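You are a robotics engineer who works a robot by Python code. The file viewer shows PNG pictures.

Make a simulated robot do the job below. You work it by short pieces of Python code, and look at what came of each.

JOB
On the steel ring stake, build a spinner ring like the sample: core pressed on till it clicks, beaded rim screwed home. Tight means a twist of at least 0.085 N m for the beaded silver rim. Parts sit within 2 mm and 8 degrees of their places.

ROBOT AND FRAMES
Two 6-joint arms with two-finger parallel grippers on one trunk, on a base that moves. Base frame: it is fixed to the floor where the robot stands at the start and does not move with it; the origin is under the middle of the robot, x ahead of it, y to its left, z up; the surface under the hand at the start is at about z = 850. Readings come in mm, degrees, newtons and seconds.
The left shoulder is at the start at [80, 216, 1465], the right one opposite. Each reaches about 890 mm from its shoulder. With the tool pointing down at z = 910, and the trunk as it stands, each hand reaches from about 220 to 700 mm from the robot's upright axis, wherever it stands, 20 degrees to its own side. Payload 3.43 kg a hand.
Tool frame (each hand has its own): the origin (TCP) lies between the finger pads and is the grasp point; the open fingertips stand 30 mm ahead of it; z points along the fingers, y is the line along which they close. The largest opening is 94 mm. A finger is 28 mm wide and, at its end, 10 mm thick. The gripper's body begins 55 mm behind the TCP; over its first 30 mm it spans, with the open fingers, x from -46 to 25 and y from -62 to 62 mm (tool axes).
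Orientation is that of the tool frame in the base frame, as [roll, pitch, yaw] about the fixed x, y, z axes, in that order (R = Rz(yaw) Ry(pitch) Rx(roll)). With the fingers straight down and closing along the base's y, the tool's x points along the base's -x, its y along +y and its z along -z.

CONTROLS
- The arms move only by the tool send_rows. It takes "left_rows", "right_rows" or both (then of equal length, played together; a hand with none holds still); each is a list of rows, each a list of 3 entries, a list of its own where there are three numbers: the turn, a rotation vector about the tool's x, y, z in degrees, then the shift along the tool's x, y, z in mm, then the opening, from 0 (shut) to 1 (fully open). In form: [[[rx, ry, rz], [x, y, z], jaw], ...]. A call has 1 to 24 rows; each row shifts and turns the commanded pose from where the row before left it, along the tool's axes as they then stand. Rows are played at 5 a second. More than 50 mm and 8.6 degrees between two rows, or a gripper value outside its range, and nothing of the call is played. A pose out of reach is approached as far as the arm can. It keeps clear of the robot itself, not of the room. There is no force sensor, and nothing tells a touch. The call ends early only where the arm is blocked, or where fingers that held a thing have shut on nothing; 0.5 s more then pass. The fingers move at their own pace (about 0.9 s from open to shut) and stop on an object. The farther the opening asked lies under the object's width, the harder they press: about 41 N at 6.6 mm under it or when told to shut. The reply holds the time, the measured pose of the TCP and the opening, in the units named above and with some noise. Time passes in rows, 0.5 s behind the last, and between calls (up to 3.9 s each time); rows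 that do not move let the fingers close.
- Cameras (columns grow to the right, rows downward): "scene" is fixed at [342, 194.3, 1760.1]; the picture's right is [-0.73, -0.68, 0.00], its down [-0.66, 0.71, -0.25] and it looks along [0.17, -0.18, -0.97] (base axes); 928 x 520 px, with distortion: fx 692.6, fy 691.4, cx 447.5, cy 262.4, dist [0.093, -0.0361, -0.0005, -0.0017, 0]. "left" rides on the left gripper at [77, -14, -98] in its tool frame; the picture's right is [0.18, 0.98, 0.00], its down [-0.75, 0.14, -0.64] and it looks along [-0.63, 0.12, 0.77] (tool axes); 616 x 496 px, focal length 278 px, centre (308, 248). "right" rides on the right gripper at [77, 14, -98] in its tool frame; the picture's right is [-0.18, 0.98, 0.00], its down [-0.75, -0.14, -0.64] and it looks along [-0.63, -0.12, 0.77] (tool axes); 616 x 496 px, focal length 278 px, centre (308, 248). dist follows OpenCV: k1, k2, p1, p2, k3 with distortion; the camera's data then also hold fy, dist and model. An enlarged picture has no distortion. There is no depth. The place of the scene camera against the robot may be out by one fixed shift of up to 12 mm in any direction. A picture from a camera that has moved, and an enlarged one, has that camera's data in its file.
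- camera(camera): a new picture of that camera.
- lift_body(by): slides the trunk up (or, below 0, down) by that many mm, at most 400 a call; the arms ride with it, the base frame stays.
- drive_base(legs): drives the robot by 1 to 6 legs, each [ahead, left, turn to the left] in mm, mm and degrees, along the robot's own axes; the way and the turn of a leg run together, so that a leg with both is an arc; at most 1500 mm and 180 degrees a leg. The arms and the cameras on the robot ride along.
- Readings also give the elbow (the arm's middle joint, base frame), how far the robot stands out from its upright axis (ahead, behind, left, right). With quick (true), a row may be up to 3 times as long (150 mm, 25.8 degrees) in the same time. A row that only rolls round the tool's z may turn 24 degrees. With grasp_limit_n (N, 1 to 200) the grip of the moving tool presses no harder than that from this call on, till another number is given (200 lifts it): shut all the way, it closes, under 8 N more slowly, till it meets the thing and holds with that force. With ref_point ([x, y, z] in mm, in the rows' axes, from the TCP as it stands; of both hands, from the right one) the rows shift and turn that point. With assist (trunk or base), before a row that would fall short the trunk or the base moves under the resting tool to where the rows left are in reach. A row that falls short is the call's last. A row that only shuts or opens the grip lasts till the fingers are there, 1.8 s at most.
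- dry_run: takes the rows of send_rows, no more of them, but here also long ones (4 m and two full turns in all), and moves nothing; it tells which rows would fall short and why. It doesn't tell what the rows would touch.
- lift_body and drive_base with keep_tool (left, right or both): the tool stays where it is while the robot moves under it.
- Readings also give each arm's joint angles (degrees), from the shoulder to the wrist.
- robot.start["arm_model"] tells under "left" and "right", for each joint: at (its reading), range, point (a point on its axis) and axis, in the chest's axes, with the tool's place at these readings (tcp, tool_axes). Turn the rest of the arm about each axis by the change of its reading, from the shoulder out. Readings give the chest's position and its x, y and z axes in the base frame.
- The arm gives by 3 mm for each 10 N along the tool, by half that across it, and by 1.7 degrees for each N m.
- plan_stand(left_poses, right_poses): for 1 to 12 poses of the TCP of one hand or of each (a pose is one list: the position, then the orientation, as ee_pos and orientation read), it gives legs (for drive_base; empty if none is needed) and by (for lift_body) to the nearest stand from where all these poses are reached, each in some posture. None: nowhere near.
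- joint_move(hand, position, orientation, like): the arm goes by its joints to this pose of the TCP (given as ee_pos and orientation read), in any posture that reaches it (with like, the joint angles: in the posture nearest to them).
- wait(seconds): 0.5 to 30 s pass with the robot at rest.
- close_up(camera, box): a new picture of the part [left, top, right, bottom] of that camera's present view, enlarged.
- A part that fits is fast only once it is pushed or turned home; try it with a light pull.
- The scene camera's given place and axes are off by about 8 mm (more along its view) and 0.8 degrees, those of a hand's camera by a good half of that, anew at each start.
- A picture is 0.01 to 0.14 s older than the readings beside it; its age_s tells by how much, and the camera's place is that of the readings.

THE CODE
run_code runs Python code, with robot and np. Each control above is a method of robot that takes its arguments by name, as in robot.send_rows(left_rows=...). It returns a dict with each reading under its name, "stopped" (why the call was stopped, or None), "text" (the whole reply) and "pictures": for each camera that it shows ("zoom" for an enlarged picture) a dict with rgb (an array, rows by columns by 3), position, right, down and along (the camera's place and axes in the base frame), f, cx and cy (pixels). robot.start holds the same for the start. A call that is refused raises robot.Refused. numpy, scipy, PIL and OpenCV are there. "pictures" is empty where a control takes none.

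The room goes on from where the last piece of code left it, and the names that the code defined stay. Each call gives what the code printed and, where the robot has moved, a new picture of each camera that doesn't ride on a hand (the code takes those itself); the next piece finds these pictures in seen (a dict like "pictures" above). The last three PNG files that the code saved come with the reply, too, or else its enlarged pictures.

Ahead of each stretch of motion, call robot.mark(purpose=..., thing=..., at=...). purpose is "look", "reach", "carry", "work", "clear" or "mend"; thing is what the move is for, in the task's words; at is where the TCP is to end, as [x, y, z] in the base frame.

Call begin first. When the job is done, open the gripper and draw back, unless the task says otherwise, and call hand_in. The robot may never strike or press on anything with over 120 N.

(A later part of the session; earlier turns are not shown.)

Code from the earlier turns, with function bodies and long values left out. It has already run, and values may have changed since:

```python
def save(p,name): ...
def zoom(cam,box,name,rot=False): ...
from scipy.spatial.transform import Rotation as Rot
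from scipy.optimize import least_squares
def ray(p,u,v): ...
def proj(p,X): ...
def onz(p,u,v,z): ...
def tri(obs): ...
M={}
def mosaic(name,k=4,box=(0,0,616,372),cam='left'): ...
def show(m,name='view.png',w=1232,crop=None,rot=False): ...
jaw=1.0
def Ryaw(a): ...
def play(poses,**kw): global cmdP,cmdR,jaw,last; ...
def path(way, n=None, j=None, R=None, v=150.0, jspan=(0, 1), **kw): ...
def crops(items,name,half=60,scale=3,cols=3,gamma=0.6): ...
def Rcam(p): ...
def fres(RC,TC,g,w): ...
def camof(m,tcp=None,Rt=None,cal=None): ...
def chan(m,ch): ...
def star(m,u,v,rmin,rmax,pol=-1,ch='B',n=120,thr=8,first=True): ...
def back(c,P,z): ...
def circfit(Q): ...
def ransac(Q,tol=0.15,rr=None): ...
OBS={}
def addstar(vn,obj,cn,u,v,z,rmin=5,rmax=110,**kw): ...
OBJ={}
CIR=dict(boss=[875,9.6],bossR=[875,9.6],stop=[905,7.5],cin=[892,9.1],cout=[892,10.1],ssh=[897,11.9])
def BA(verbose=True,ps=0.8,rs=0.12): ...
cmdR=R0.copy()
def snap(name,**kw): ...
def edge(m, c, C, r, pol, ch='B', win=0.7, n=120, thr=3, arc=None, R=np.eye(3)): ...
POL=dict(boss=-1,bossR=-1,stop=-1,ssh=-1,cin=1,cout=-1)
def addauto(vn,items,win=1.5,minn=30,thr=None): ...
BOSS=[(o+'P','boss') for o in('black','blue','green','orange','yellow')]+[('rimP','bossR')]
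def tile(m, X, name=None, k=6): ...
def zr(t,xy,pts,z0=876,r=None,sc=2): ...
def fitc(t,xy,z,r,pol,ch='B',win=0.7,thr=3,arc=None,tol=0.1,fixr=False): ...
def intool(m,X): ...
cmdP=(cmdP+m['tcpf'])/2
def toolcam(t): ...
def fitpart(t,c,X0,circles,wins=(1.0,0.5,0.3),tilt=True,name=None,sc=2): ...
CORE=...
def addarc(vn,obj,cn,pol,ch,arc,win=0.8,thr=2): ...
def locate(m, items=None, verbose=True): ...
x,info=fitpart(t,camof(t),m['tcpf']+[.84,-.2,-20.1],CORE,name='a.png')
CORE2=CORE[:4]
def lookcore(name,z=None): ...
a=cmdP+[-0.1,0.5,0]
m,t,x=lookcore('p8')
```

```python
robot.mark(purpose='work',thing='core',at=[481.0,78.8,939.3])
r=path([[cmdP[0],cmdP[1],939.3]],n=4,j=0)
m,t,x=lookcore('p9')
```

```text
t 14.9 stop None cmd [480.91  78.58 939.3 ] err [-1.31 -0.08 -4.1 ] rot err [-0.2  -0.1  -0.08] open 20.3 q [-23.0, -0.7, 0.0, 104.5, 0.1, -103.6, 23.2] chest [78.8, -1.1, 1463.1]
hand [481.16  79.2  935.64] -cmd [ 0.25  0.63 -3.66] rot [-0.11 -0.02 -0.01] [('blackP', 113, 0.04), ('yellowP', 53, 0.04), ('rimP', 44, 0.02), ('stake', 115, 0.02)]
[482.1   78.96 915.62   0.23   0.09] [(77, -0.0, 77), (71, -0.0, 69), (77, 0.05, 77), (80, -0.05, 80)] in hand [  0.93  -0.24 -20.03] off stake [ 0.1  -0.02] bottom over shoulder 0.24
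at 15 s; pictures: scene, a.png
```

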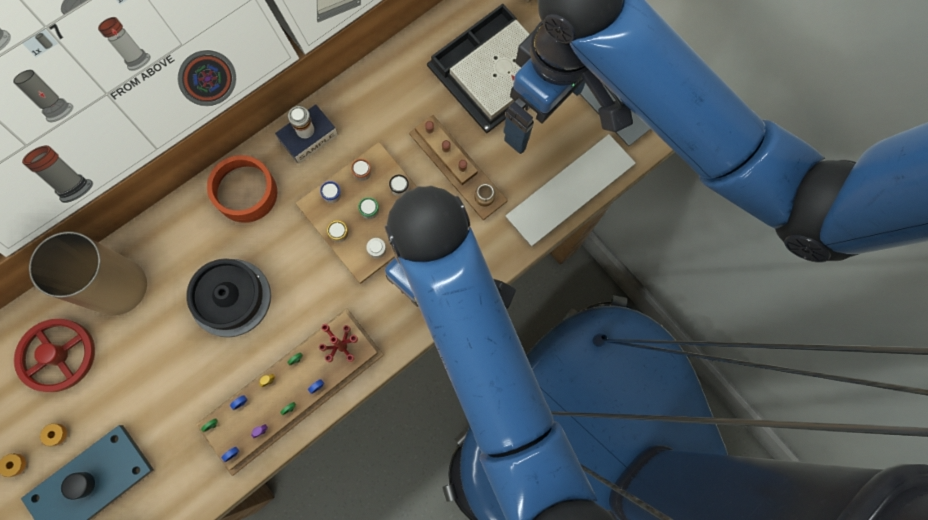

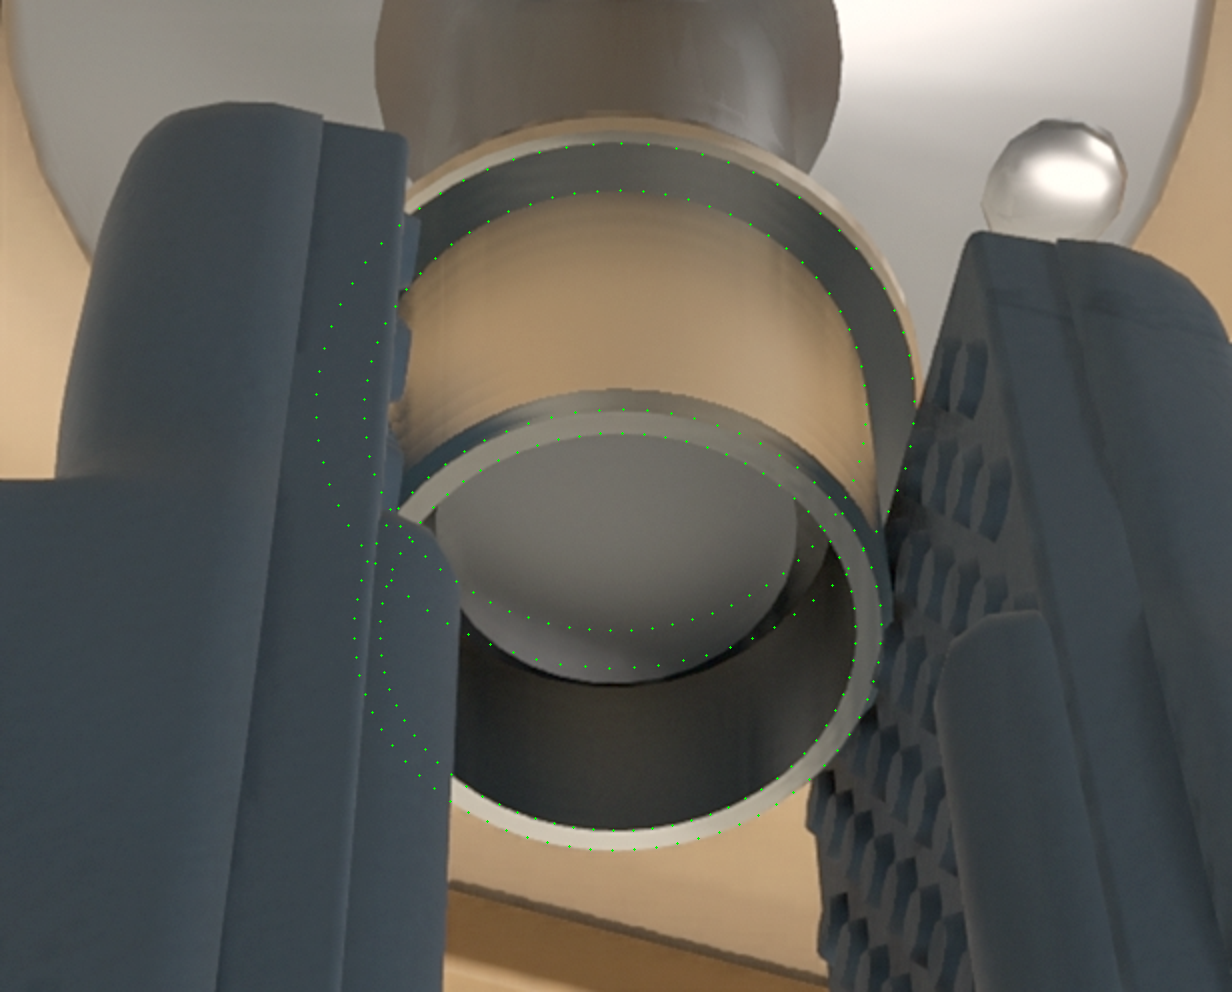

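```python
from scipy.interpolate import BSpline
def plan(P0,Ra,j0,way,n=None,j=None,R=None,v=150.,jspan=(0,1)):
    C=np.array([P0]+[np.array(w,float) for w in way])
    k=min(2,len(C)-1);t=np.r_[[0]*k,np.linspace(0,1,len(C)-k+1),[1]*k]
    X=BSpline(t,C,k)(np.linspace(0,1,600));s=np.r_[0,np.cumsum(np.linalg.norm(np.diff(X,axis=0),axis=1))]
    if n is None: n=int(min(22,max(2,np.ceil(s[-1]/v*5+1.5))))
    j1=j0 if j is None else j;R1=Ra if R is None else R
    rv=Rot.from_matrix(Ra.T@R1).as_rotvec();poses=[]
    for i in range(1,n+1):
        u=i/n;e=u*u*(3-2*u)
        p=np.array([np.interp(e*s[-1],s,X[:,a]) for a in range(3)]) if s[-1]>1e-9 else C[-1]
        uj=np.clip((u-jspan[0])/(jspan[1]-jspan[0]),0,1)
        poses.append((p,Ra@Rot.from_rotvec(rv*e).as_matrix(),j0+(j1-j0)*uj))
    return poses
CORETOP=np.array([482.08,78.97,915.6])
ox,oy=OBJ['orangeP']
robot.mark(purpose='clear',thing='core',at=[481,78.8,936.3])
a=np.array([cmdP[0],cmdP[1],936.3])
r=play([(a,cmdR,0),(a,cmdR,0.36)])
robot.mark(purpose='reach',thing='orange band',at=[ox,oy,902])
ps=plan(cmdP,cmdR,jaw,[[a[0],a[1],952],[a[0]+10,a[1]-3,968],[ox,oy,962],[ox,oy,912]],j=0.38,v=150)
for p in ps: print(p[0])
r=play(ps)
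m=snap('p10');locate(m,[(o,cn,-1,'B',None,15) for o,cn in BOSS]);show(m)
t=tile(m,[ox,oy,875],'a.png')
```

```text
t 15.8 stop None cmd [480.91  78.58 936.3 ] err [-0.21 -0.08 -0.8 ] rot err [-0.1  -0.1   0.02] open 34.3 q [-23.2, -0.7, 0.0, 104.4, 0.1, -103.5, 23.4] chest [77.8, -0.6, 1464.5]
[481.15  78.5  942.84]
[485.76  77.12 959.76]
[509.91  70.32 965.19]
[540.51  61.79 965.8 ]
[573.82  52.51 965.07]
[606.96  43.3  961.81]
[636.03  35.21 952.24]
[654.74  30.   935.17]
[660.3   28.46 918.53]
[660.69  28.35 912.  ]
t 18.2 stop None cmd [660.69  28.35 912.  ] err [ 0.21  0.75 -1.9 ] rot err [-0.1  -0.1   0.02] open 34.3 q [-20.5, 31.6, 0.0, 54.3, 0.1, -85.8, 20.7] chest [77.9, -0.3, 1464.5]
hand [659.91  29.48 910.39] -cmd [-0.78  1.13 -1.61] rot [-0.11 -0.05  0.07] [('blackP', 118, 0.06), ('blueP', 69, 0.06), ('greenP', 118, 0.04), ('orangeP', 69, 0.04), ('yellowP', 120, 0.04)]
at 18 s; pictures: scene, view.png, a.png
```

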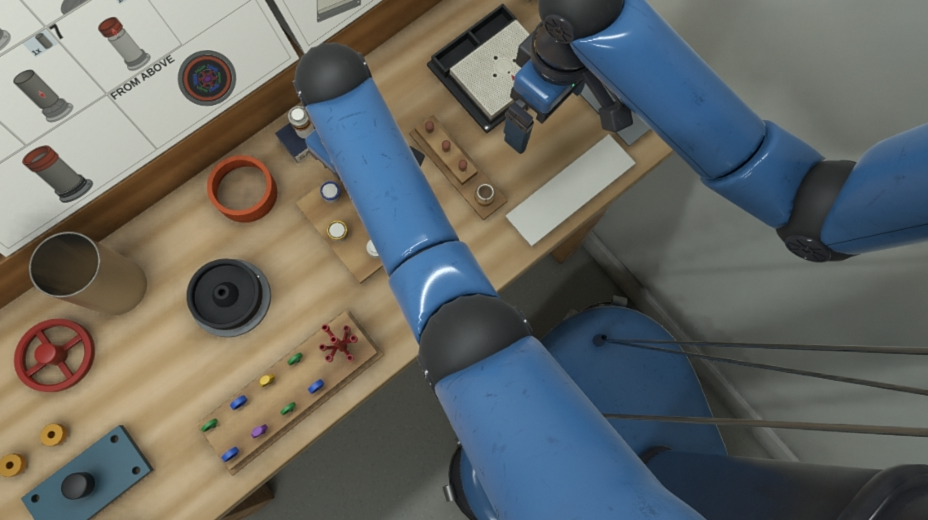

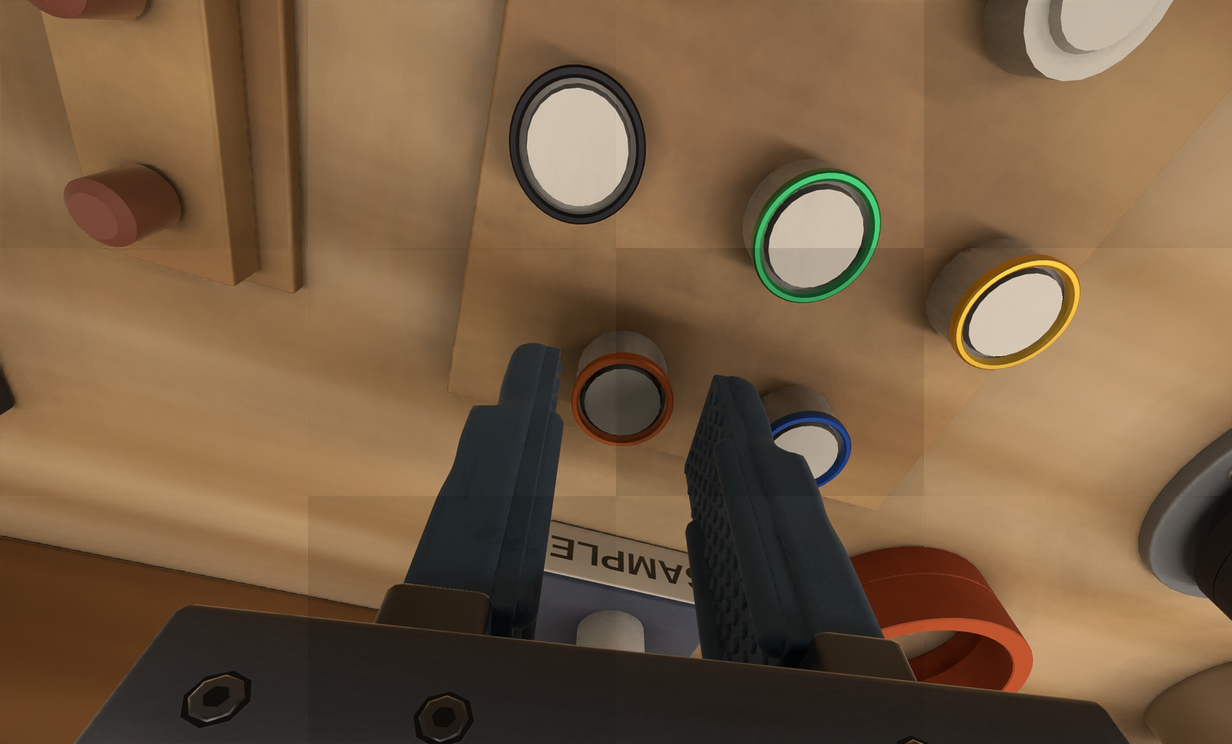

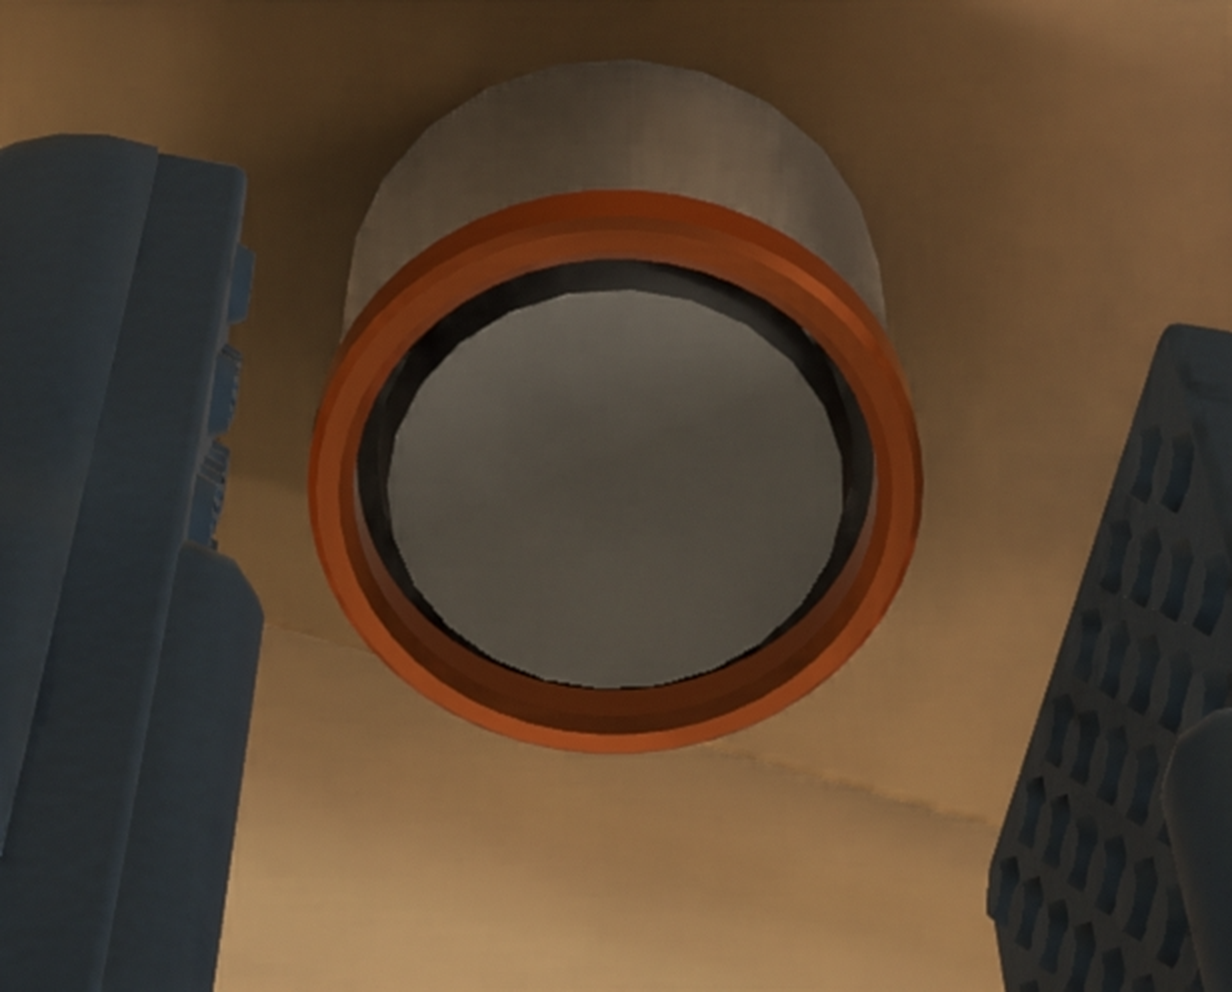

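```python
addauto('p10',BOSS[:5],thr=8);BA()
t.update(tcpf=m['tcpf'],Rtf=m['Rtf']);xy=OBJ['orangeP']
print('top outer',zr(t,xy,[(618,229),(317,490),(915,490),(615,753)]))
print('top inner',zr(t,xy,[(618,253),(339,490),(893,490),(615,734)]))
print('outer',zr(t,xy,[(618,215),(307,490),(924,490)]))
print('inner',zr(t,xy,[(618,259),(354,490),(877,490),(615,713)]))
print('bottom',zr(t,xy,[(618,189)],r=13.05))
print('inner bottom',zr(t,xy,[(615,690)],r=11.05))
```

```text
p10 blackP boss [-0.01 -0.02] -0.05 118 0.025
p10 blueP boss [ 0.05 -0.02] -0.03 69 0.025
p10 greenP boss [-0.03  0.01] -0.04 118 0.031
p10 orangeP boss [ 0.05 -0.02] -0.05 117 0.031
p10 yellowP boss [-0.03  0.02] -0.04 120 0.028
cal {'rv': array([0.14, 0.14, 0.42]), 't': array([ 70.45, -15.28, -88.57]), 'g': np.float64(1.1313819051383698), 'w': np.float64(13.838070871657834)} 
 sd {'rv': array([0.05, 0.05, 0.04]), 't': array([0.21, 0.14, 0.32]), 'g': np.float64(0.10085087752633459), 'w': np.float64(0.0453863689913608)}
p1 tcp [516.43 320.54 999.61] -cmd [ 0.03 -0.06 -0.09] rot [-0.04 -0.13  0.09] d [ 0.02 -0.18 -0.16 -0.05 -0.07  0.05]
p10 tcp [660.3   29.07 910.36] -cmd [-0.4   0.72 -1.64] rot [-0.12 -0.05  0.06] d [-0.4   0.79  0.19  0.03  0.03 -0.03]
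p2 tcp [530.79 165.82 984.3 ] -cmd [ 2.79  0.82 -0.7 ] rot [ 0.04 -0.17  0.27] d [-0.39 -1.2   0.17  0.1  -0.05 -0.01]
p3 tcp [539.32  98.95 968.82] -cmd [ 1.32 -1.05  0.82] rot [ 0.14 -0.11  0.26] d [ 0.19  0.14  0.05  0.01 -0.03 -0.05]
p4 tcp [567.51  92.96 929.29] -cmd [-1.49 -0.74  1.29] rot [ 0.15  0.1  -0.02] d [-0.18 -0.   -0.37  0.03 -0.03  0.05]
p5 tcp [568.45  93.21 906.29] -cmd [-0.71 -0.18 -0.51] rot [-0.16 -0.09  0.01] d [ 0.27 -0.25 -0.1   0.01 -0.03  0.04]
p6 tcp [481.09  80.24 946.23] -cmd [ 0.08  0.91 -1.77] rot [-0.15  0.05 -0.01] d [ 0.49  0.7   0.22  0.05  0.08 -0.07]
blackP [608.42   9.04] [0.52 0.43]
blueP [668.33  79.31] [0.65 0.34]
core [569.48  92.88] [0.44 0.31]
greenP [615.47  60.43] [0.53 0.34]
orangeP [661.3   27.96] [0.64 0.4 ]
rimP [562.48  41.56] [0.43 0.36]
stake [482.11  78.78] [0.36 0.33]
yellowP [622.51 111.79] [0.54 0.32]
boss [874.7    9.72] [0.64 0.03]
bossR [874.83   9.68] [0.64 0.03]
cin [891.25   9.27] [0.61 0.03]
cout [891.25  10.27] [0.61 0.03]
sfl [863.59  11.9 ] [0.67 0.04]
ssh [896.66  11.94] [0.6  0.04]
stop [907.51   7.38] [0.58 0.02]
{}
top outer (array([875.45,  12.68]), array([ 0.02, -0.05,  0.02,  0.01]))
top inner (array([875.46,  11.7 ]), array([-0.04,  0.01,  0.07, -0.04]))
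outer (array([875.03,  13.1 ]), array([ 0.  , -0.01,  0.01]))
inner (array([874.72,  11.08]), array([-0.05,  0.03,  0.06, -0.05]))
bottom (array([872.58,  12.  ]), array([0.]))
inner bottom (array([872.85,  12.  ]), array([-0.]))
at 18 s; pictures: none, as the robot has not moved
```

```python
TRAY=[(o,cn,-1,'B',None,8) for o,cn in BOSS]
robot.mark(purpose='reach',thing='orange band',at=[*OBJ['orangeP'],901.4])
r=path([cmdP+[1.0,-0.8,-9.6]],n=3)
m=snap('p11');locate(m,TRAY);print('off',m['tcpf']-[*OBJ['orangeP'],901.4])
```

```text
t 19.1 stop None cmd [661.69  27.55 902.4 ] err [-0.99  0.35 -0.2 ] rot err [-0.1  -0.1   0.02] open 34.3 q [-20.6, 32.5, 0.0, 51.0, 0.1, -83.4, 20.8] chest [78.0, -0.4, 1464.5]
hand [661.28  27.55 900.43] -cmd [-0.41 -0.   -1.97] rot [-0.12 -0.06  0.05] [('blackP', 116, 0.04), ('blueP', 65, 0.04), ('greenP', 118, 0.04), ('orangeP', 118, 0.04), ('yellowP', 120, 0.04)]
off [-0.02 -0.41 -0.97]
at 19 s; pictures: scene, 195_zoom.png, 196_zoom.png, 197_zoom.png
```

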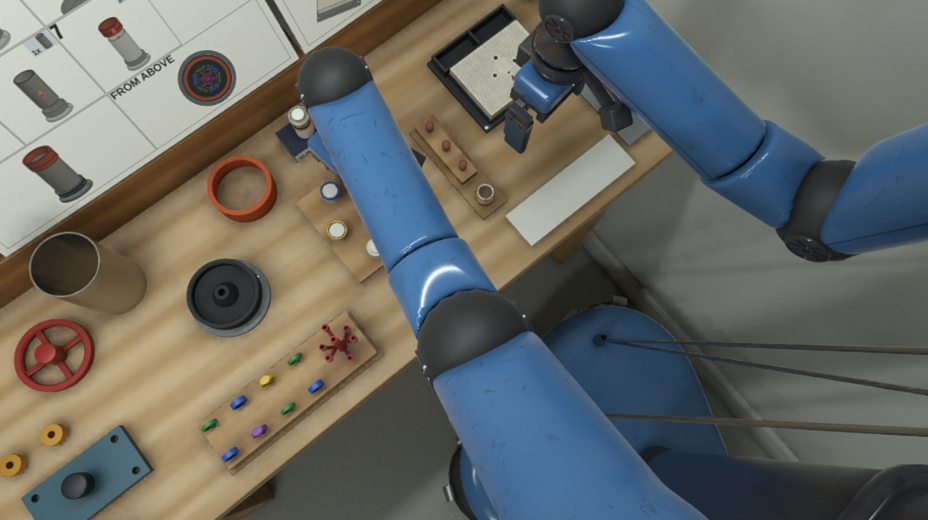

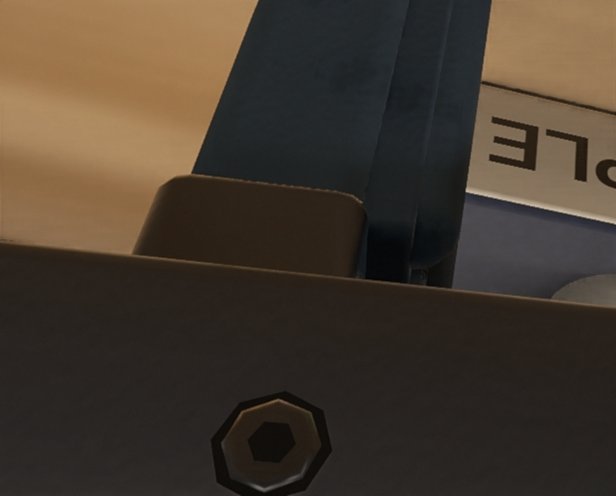

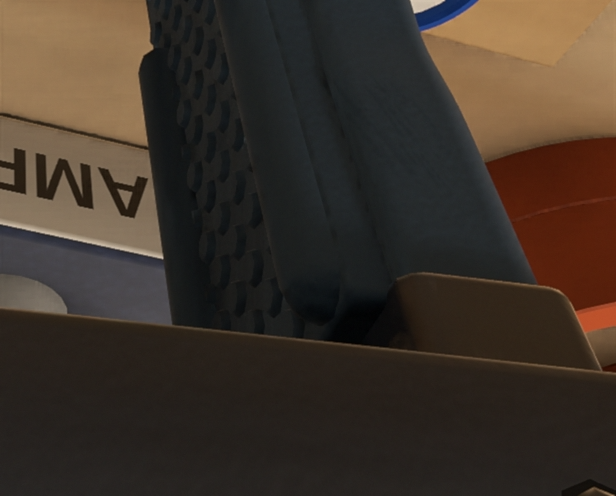

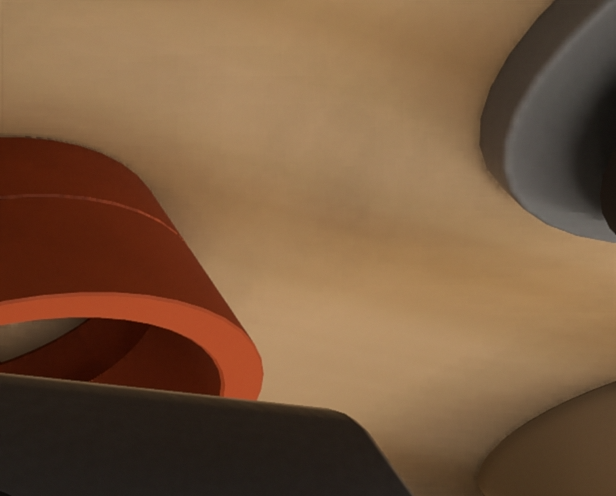

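```python
r=play([(cmdP,cmdR,0.0)],grasp_limit_n=14)
m=snap('p12');locate(m,TRAY)
t=tile(m,[*OBJ['orangeP'],875],'b.png')
BAND=[(0,12.68,0,'R',(-45,50)),(0,11.7,0,'R',(-45,55)),(-0.7,11.08,0,'R',(100,230)),(-2.9,13.06,0,'B',(115,215))]
x,info=fitpart(t,camof(t),[*OBJ['orangeP'],875.45],BAND,name='a.png');print(x,info,x[:3]-m['tcpf'])
```

```text
t 20.6 stop None cmd [661.69  27.55 902.4 ] err [-0.99  0.55 -0.1 ] rot err [-0.1  -0.    0.02] open 25.4 q [-20.6, 32.5, 0.0, 51.0, 0.0, -83.4, 20.8] chest [78.0, -0.3, 1464.5]
hand [661.25  27.77 900.64] -cmd [-0.44  0.22 -1.76] rot [-0.09 -0.01  0.05] [('blackP', 118, 0.04), ('blueP', 85, 0.04), ('greenP', 118, 0.04), ('orangeP', 99, 0.04), ('yellowP', 120, 0.04)]
[661.92  27.63 875.45  -0.03  -0.05] [(73, -0.08, 42), (80, 0.02, 80), (79, 0.0, 74), (75, -0.0, 54)] [  0.67  -0.14 -25.19]
at 21 s; pictures: scene, b.png, a.png
```

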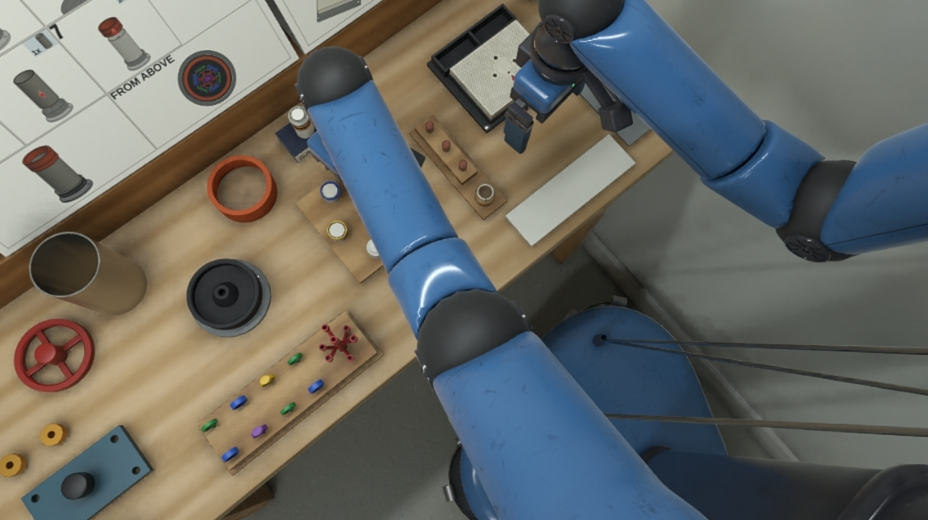

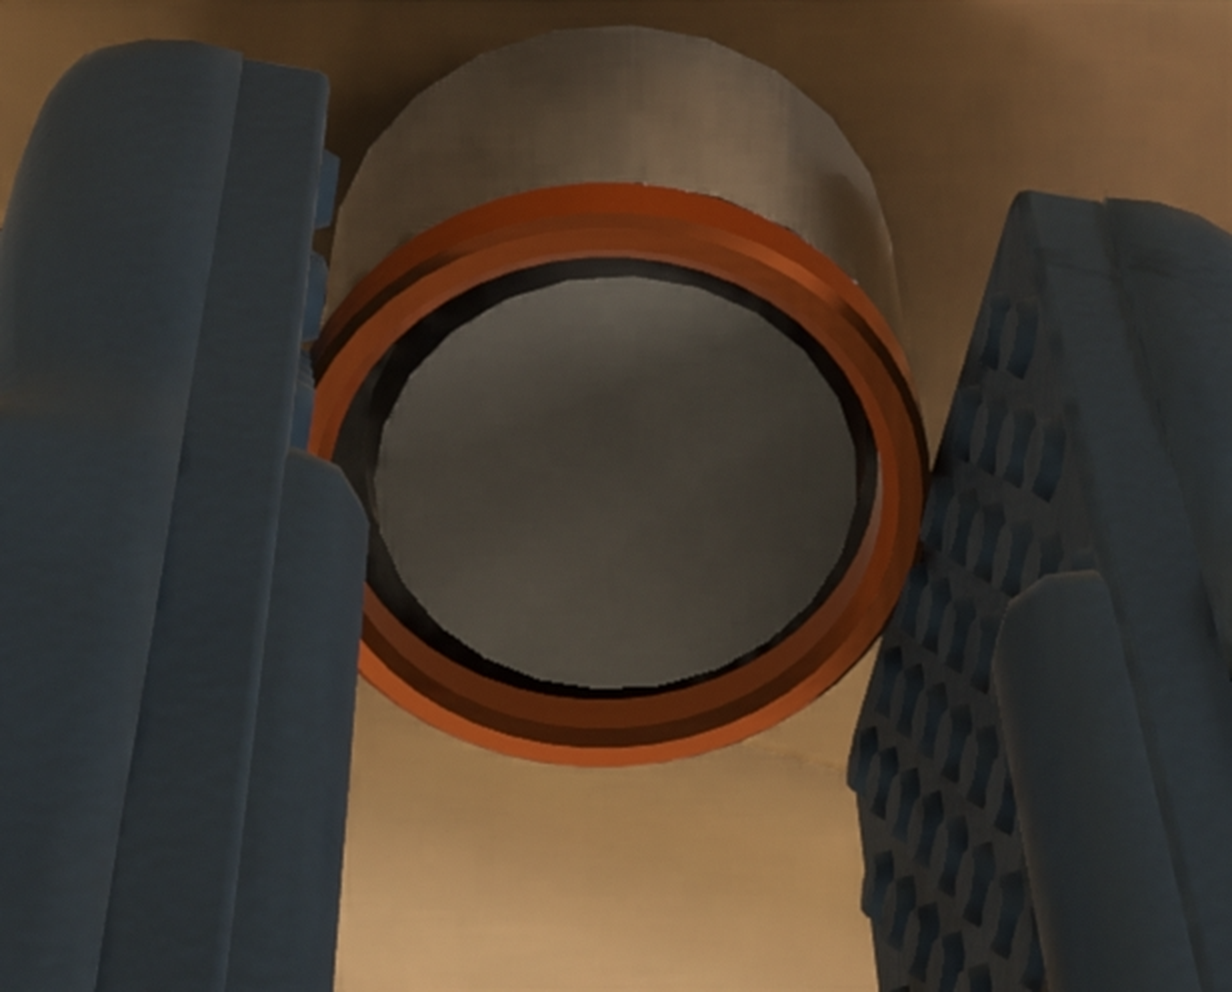

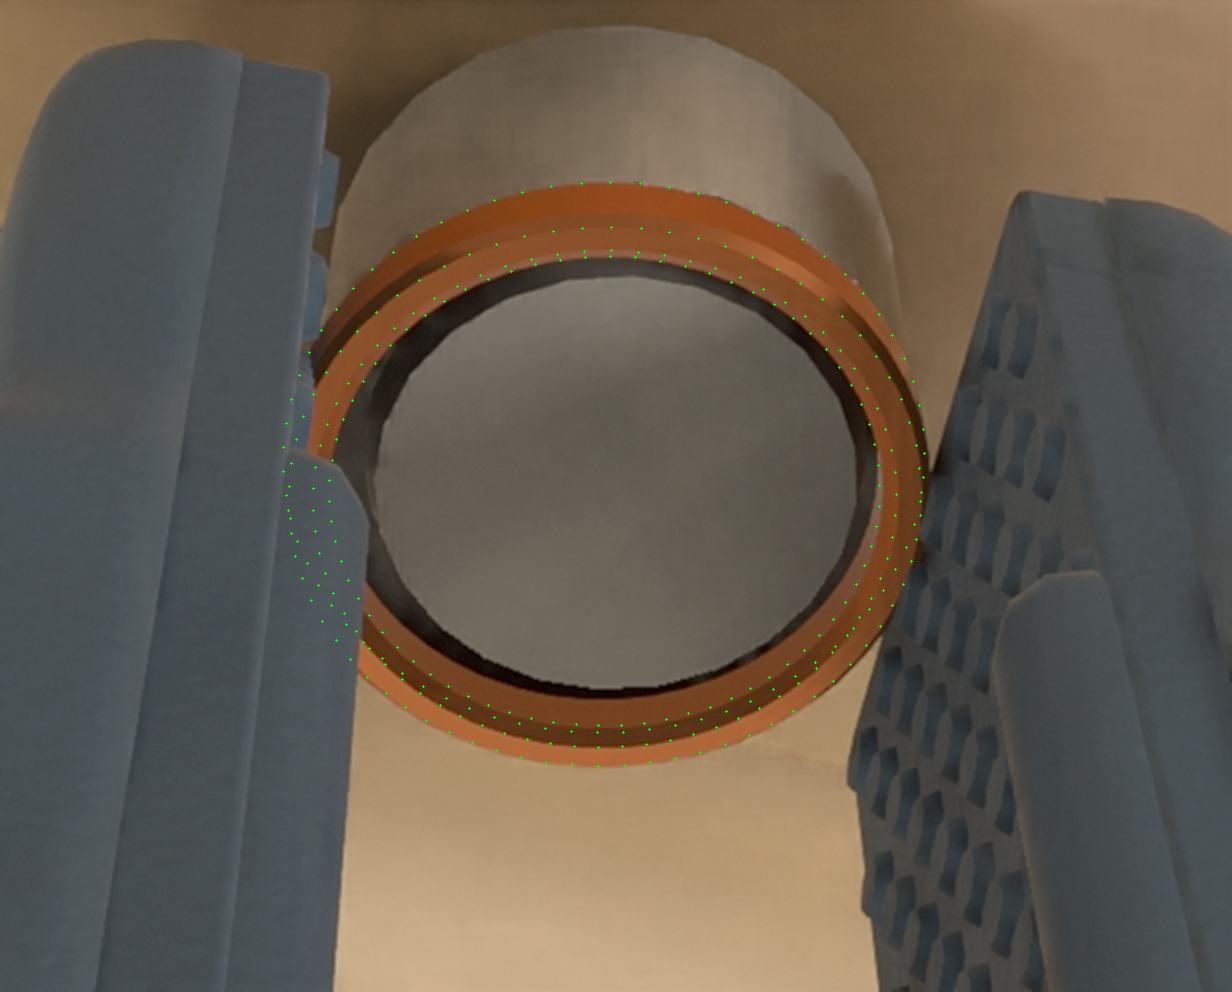

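```python
hold=x[:3]-m['tcpf']
robot.mark(purpose='carry',thing='orange band',at=[481.5,78.9,929])
r=play([(cmdP+[0,0,dz],cmdR,0) for dz in (1.5,4.5,9)])
m=snap('p13');locate(m,TRAY)
t=tile(m,m['tcpf']+hold)
x,info=fitpart(t,camof(t),m['tcpf']+hold,BAND,name='a.png');print(x,info,x[:3]-m['tcpf'])
```

```text
t 21.5 stop None cmd [661.69  27.55 911.4 ] err [-0.39 -0.65 -2.3 ] rot err [-0.1  -0.1   0.02] open 25.4 q [-20.6, 32.0, 0.0, 53.5, 0.1, -85.4, 20.8] chest [77.9, -0.3, 1464.5]
hand [660.95  27.02 909.57] -cmd [-0.74 -0.53 -1.83] rot [-0.15 -0.08  0.05] [('blackP', 117, 0.04), ('blueP', 91, 0.02), ('greenP', 118, 0.04), ('yellowP', 120, 0.04)]
[661.76  26.89 884.23  -0.12  -0.56] [(78, 0.04, 63), (80, -0.04, 80), (79, 0.0, 74), (73, 0.0, 63)] [  0.8   -0.13 -25.34]
at 21 s; pictures: scene, a.png
```

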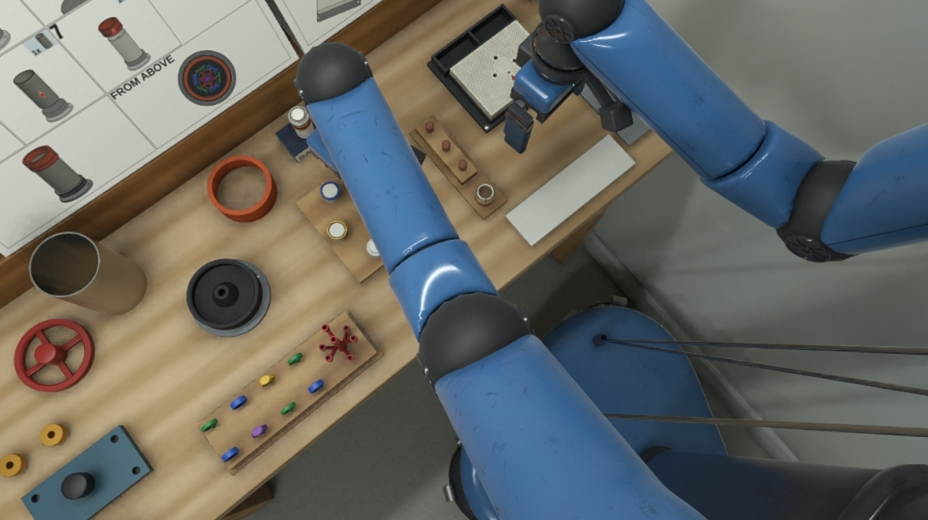

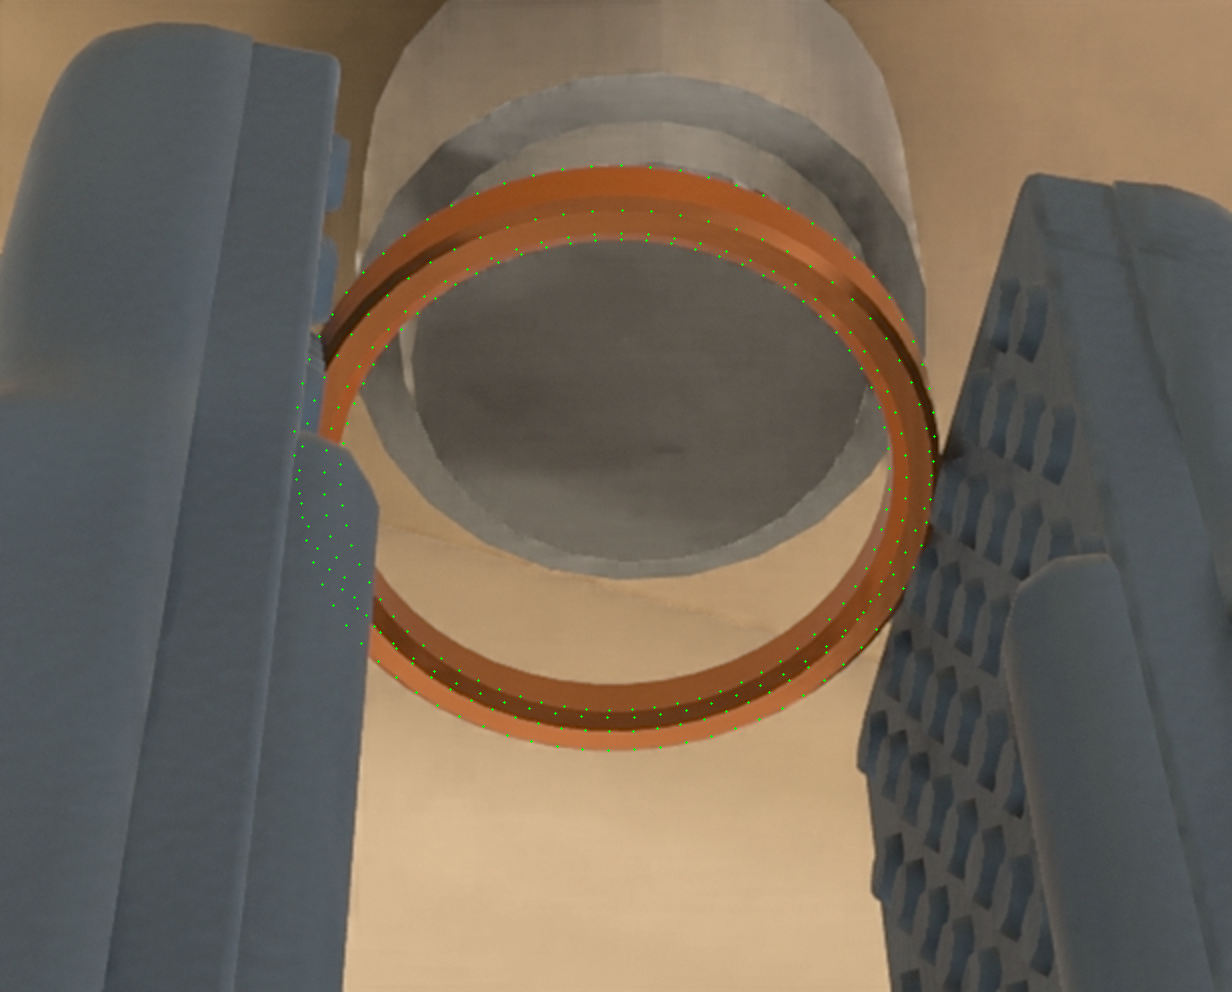

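```python
hold=x[:3]-m['tcpf']
def tostake(hold,z=948.5,v=130,R=None):
    tgt=np.r_[OBJ['stake']-hold[:2]-[0.25,0.2],z]
    d=tgt-cmdP;d[2]=0;d/=np.linalg.norm(d)
    return path([[cmdP[0]+8*d[0],cmdP[1]+8*d[1],955],[tgt[0]-3*d[0],tgt[1]-3*d[1],z+16],tgt],j=0,v=v,R=R)
r=tostake(hold)
m=snap('p14');locate(m)
t=tile(m,m['tcpf']+hold+[0,0,-5],'b.png')
x,info=fitpart(t,camof(t),m['tcpf']+hold,BAND,name='a.png');print(x,info,x[:3]-m['tcpf'])
```

```text
t 23.7 stop None cmd [481.06  78.71 948.5 ] err [-1.26  0.89 -0.3 ] rot err [-0.1  -0.1   0.02] open 25.4 q [-23.0, -0.4, 0.0, 106.3, 0.0, -105.8, 23.2] chest [77.8, -0.3, 1464.5]
hand [481.09  78.76 948.58] -cmd [0.03 0.04 0.08] rot [-0.06  0.07  0.02] [('blackP', 101, 0.05), ('yellowP', 95, 0.05), ('stake', 117, 0.02)]
[481.65  78.61 923.56  -0.07   0.01] [(78, 0.04, 62), (80, -0.02, 80), (55, 0.0, 43), (80, -0.0, 79)] [  0.56  -0.15 -25.02]
at 24 s; pictures: scene, b.png, a.png
```

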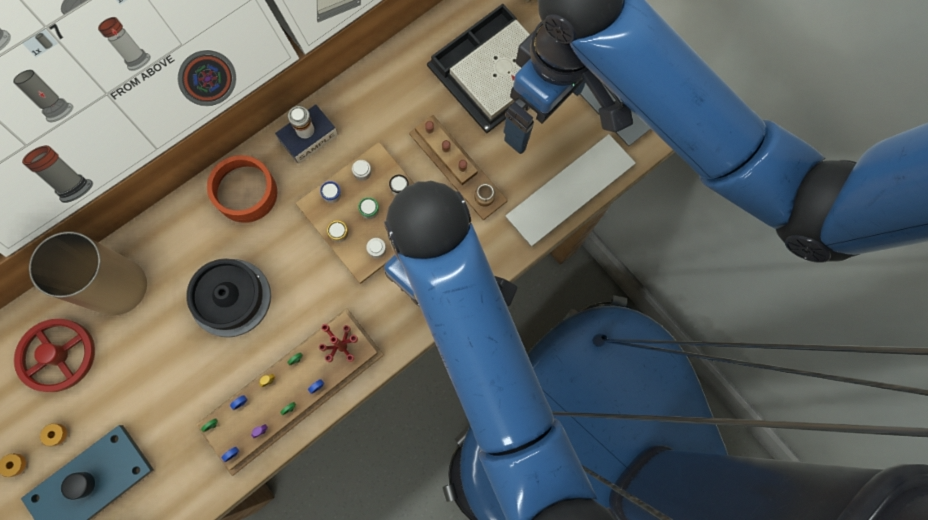

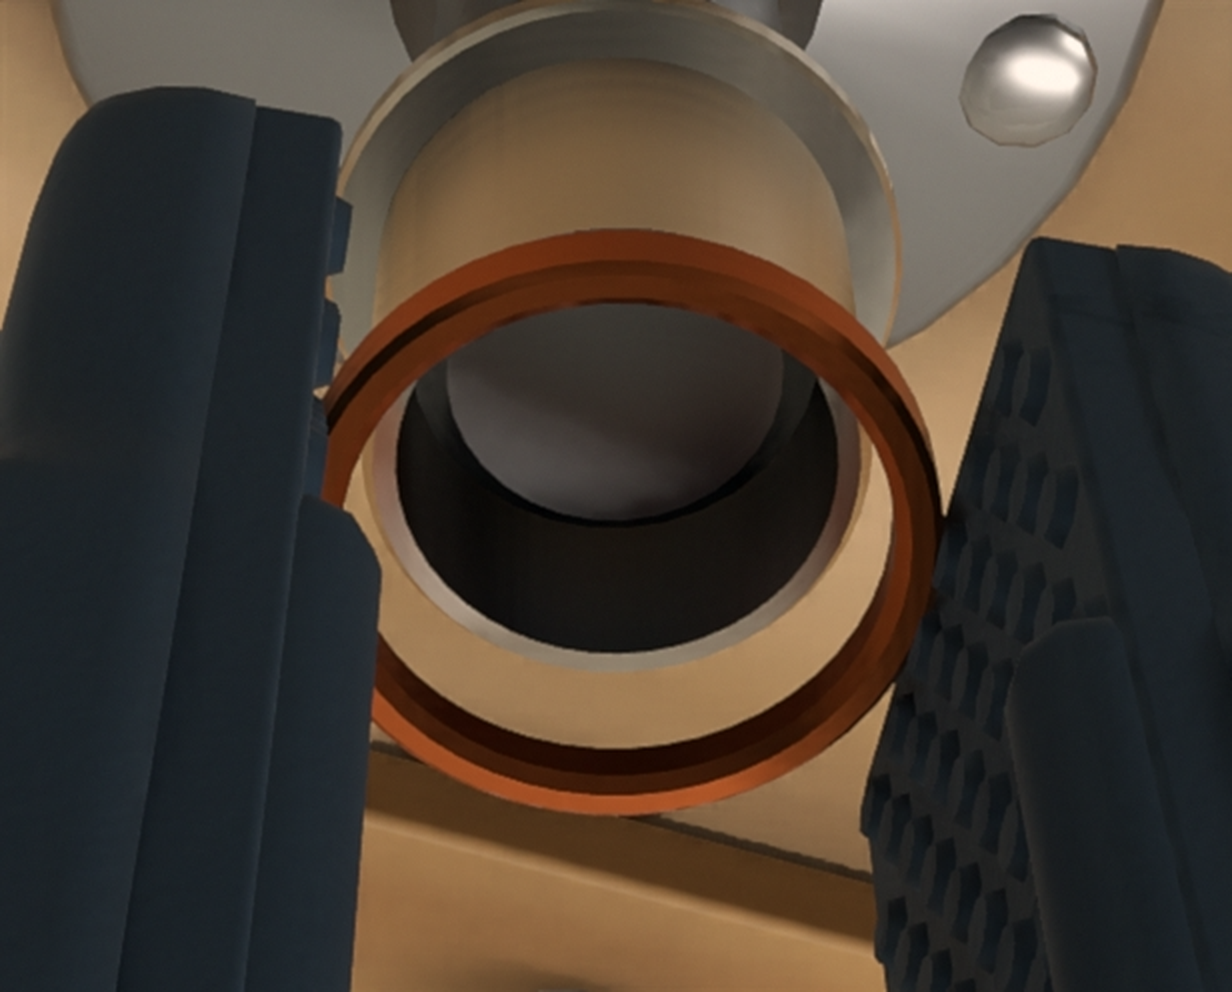

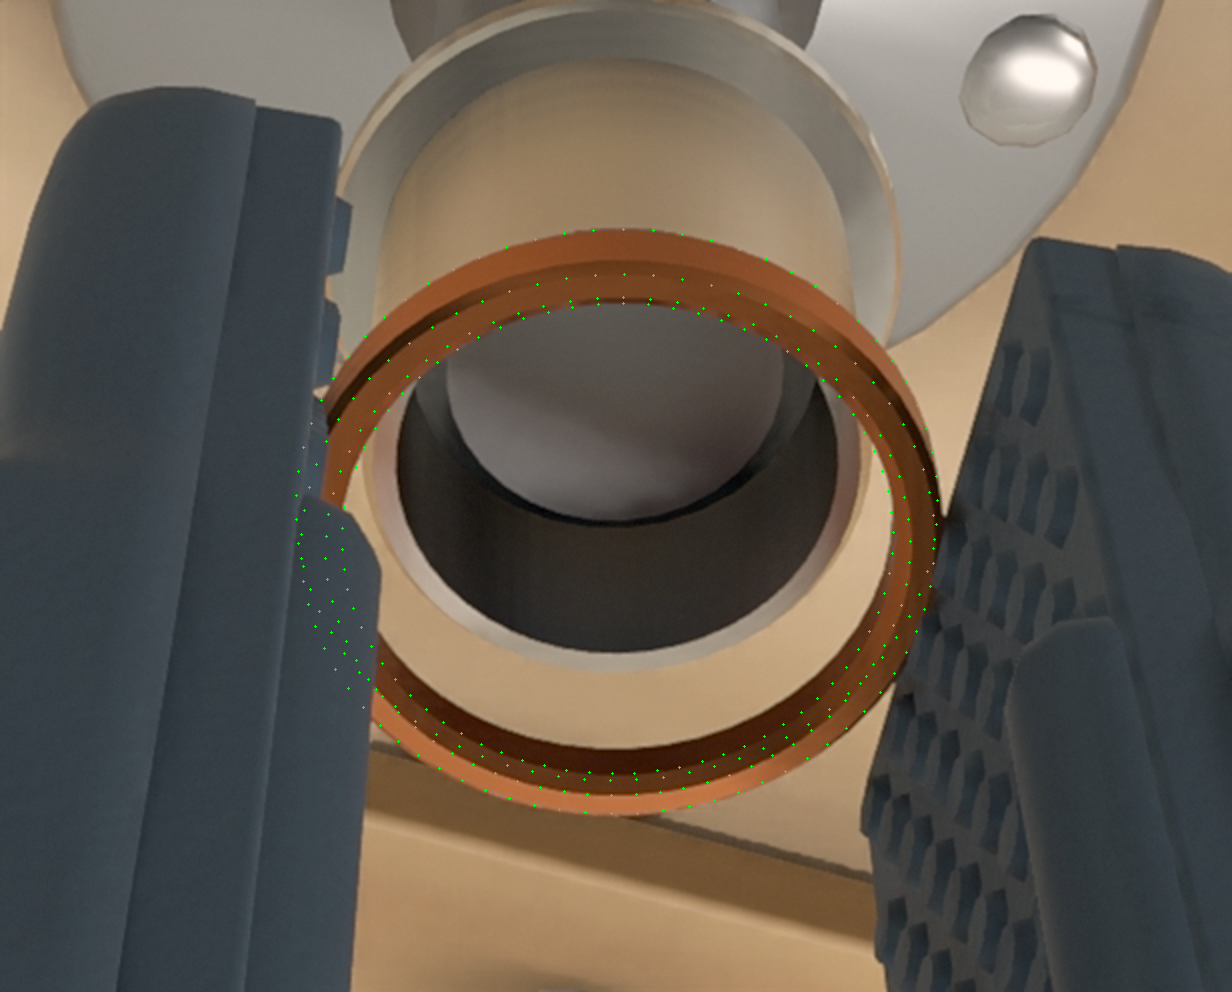

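```python
CORE3=[(0,9.27,1,'B',(-105,110)),(0,10.27,1,'RB',(-50,50)),(-16.8,10.75,-1,'RB',(115,230))]
xc,info=fitpart(t,camof(t),[*OBJ['stake'],915.3],CORE3,tilt=False,name='a.png');print(xc,info,OBJ['stake'])
print(fitc(t,OBJ['stake'],915.3,9.27,1,arc=(-105,110),fixr=True)[:4])
```

```text
[482.18  78.76 915.62   0.     0.  ] [(80, 0.02, 80), (80, -0.01, 80), (72, -0.0, 69)] [482.11  78.78]
(array([482.4 ,  78.81]), np.float64(9.316258448395045), 180, np.float64(0.012836311281427237))
at 24 s; pictures: a.png
```

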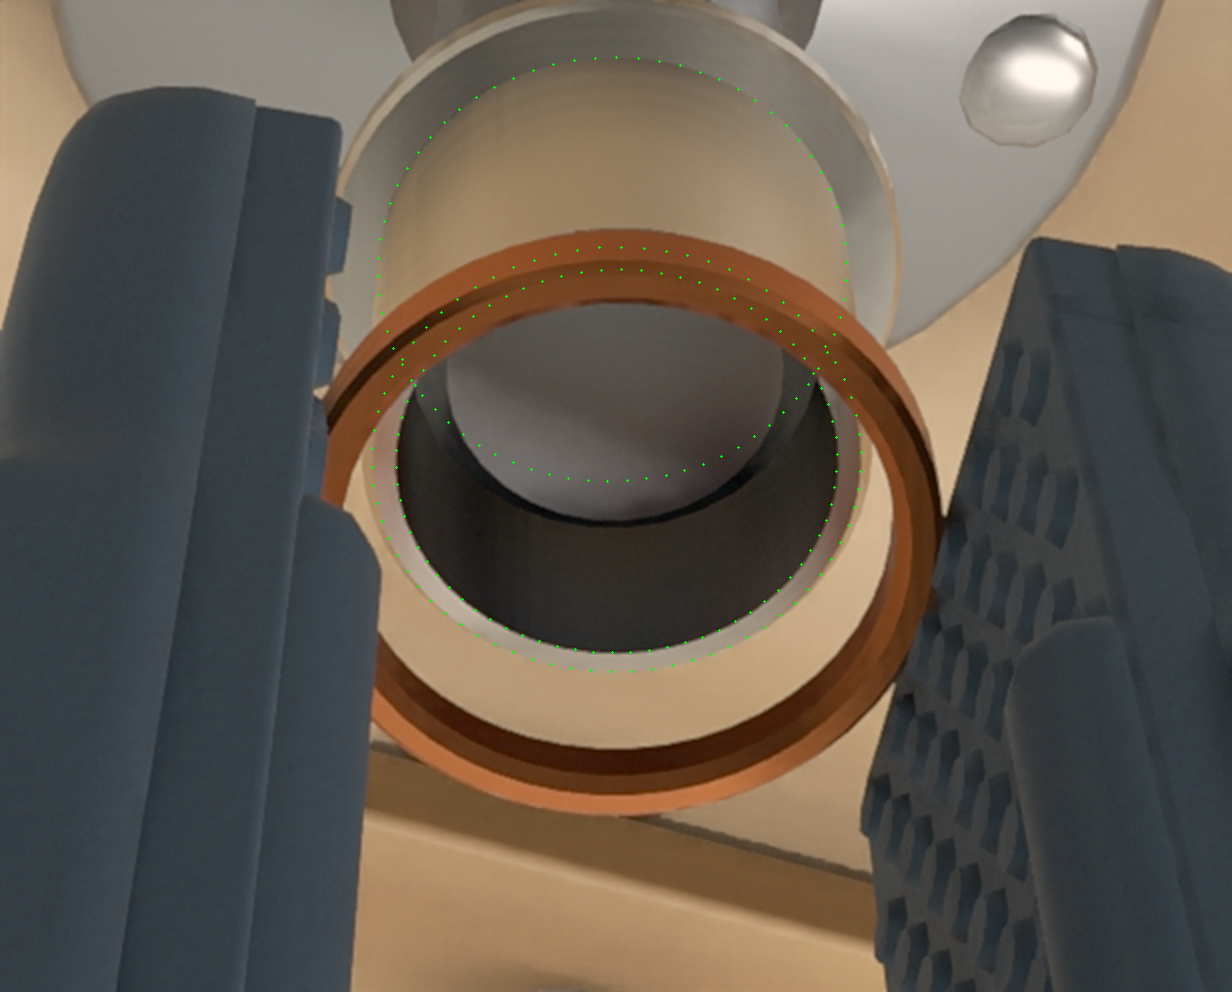

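```python
def lookband(name,hold,circ=None,core=True,corec=None):
    m=snap(name);locate(m)
    t=tile(m,m['tcpf']+hold+[0,0,-4],'b.png')
    x,info=fitpart(t,camof(t),m['tcpf']+hold,circ or BAND,name='a.png');print('part',x,info,'in hand',x[:3]-m['tcpf'])
    xc=CORETOP
    if core:
        xc,info=fitpart(t,camof(t),CORETOP,corec or [(0,9.27,1,'B',(-100,200)),CORE3[2]],tilt=False,wins=(0.6,0.3));print('core',xc,info)
    print('part-core',x[:3]-xc[:3],'vs model',x[:3]-CORETOP)
    return m,t,x,xc
CORETOP=np.array([482.18,78.76,915.6])
hold=np.array([0.65,-0.14,-25.15])
r=play([(cmdP+[0.35,0.15,-2.2],cmdR,0),(cmdP+[0.35,0.15,-3.8],cmdR,0)])
m,t,x,xc=lookband('p15',hold)
```

```text
t 24.5 stop None cmd [481.41  78.86 944.7 ] err [-0.61 -0.36 -0.9 ] rot err [-0.1  -0.    0.02] open 25.4 q [-23.0, -0.3, 0.0, 105.4, 0.1, -105.0, 23.2] chest [77.9, -0.3, 1464.5]
hand [481.93  78.69 943.62] -cmd [ 0.52 -0.17 -1.08] rot [-0.03  0.14  0.02] [('blackP', 93, 0.04), ('yellowP', 94, 0.04), ('stake', 117, 0.02)]
part [482.57  78.6  918.39   0.06   0.01] [(78, -0.04, 54), (80, 0.02, 80), (77, 0.02, 72), (80, -0.02, 80)] in hand [  0.63  -0.09 -25.23]
core [482.17  78.75 915.66   0.    -0.  ] [(79, 0.0, 79), (79, -0.0, 76)]
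part-core [ 0.4  -0.15  2.73] vs model [ 0.39 -0.16  2.79]
at 25 s; pictures: scene, b.png, a.png
```

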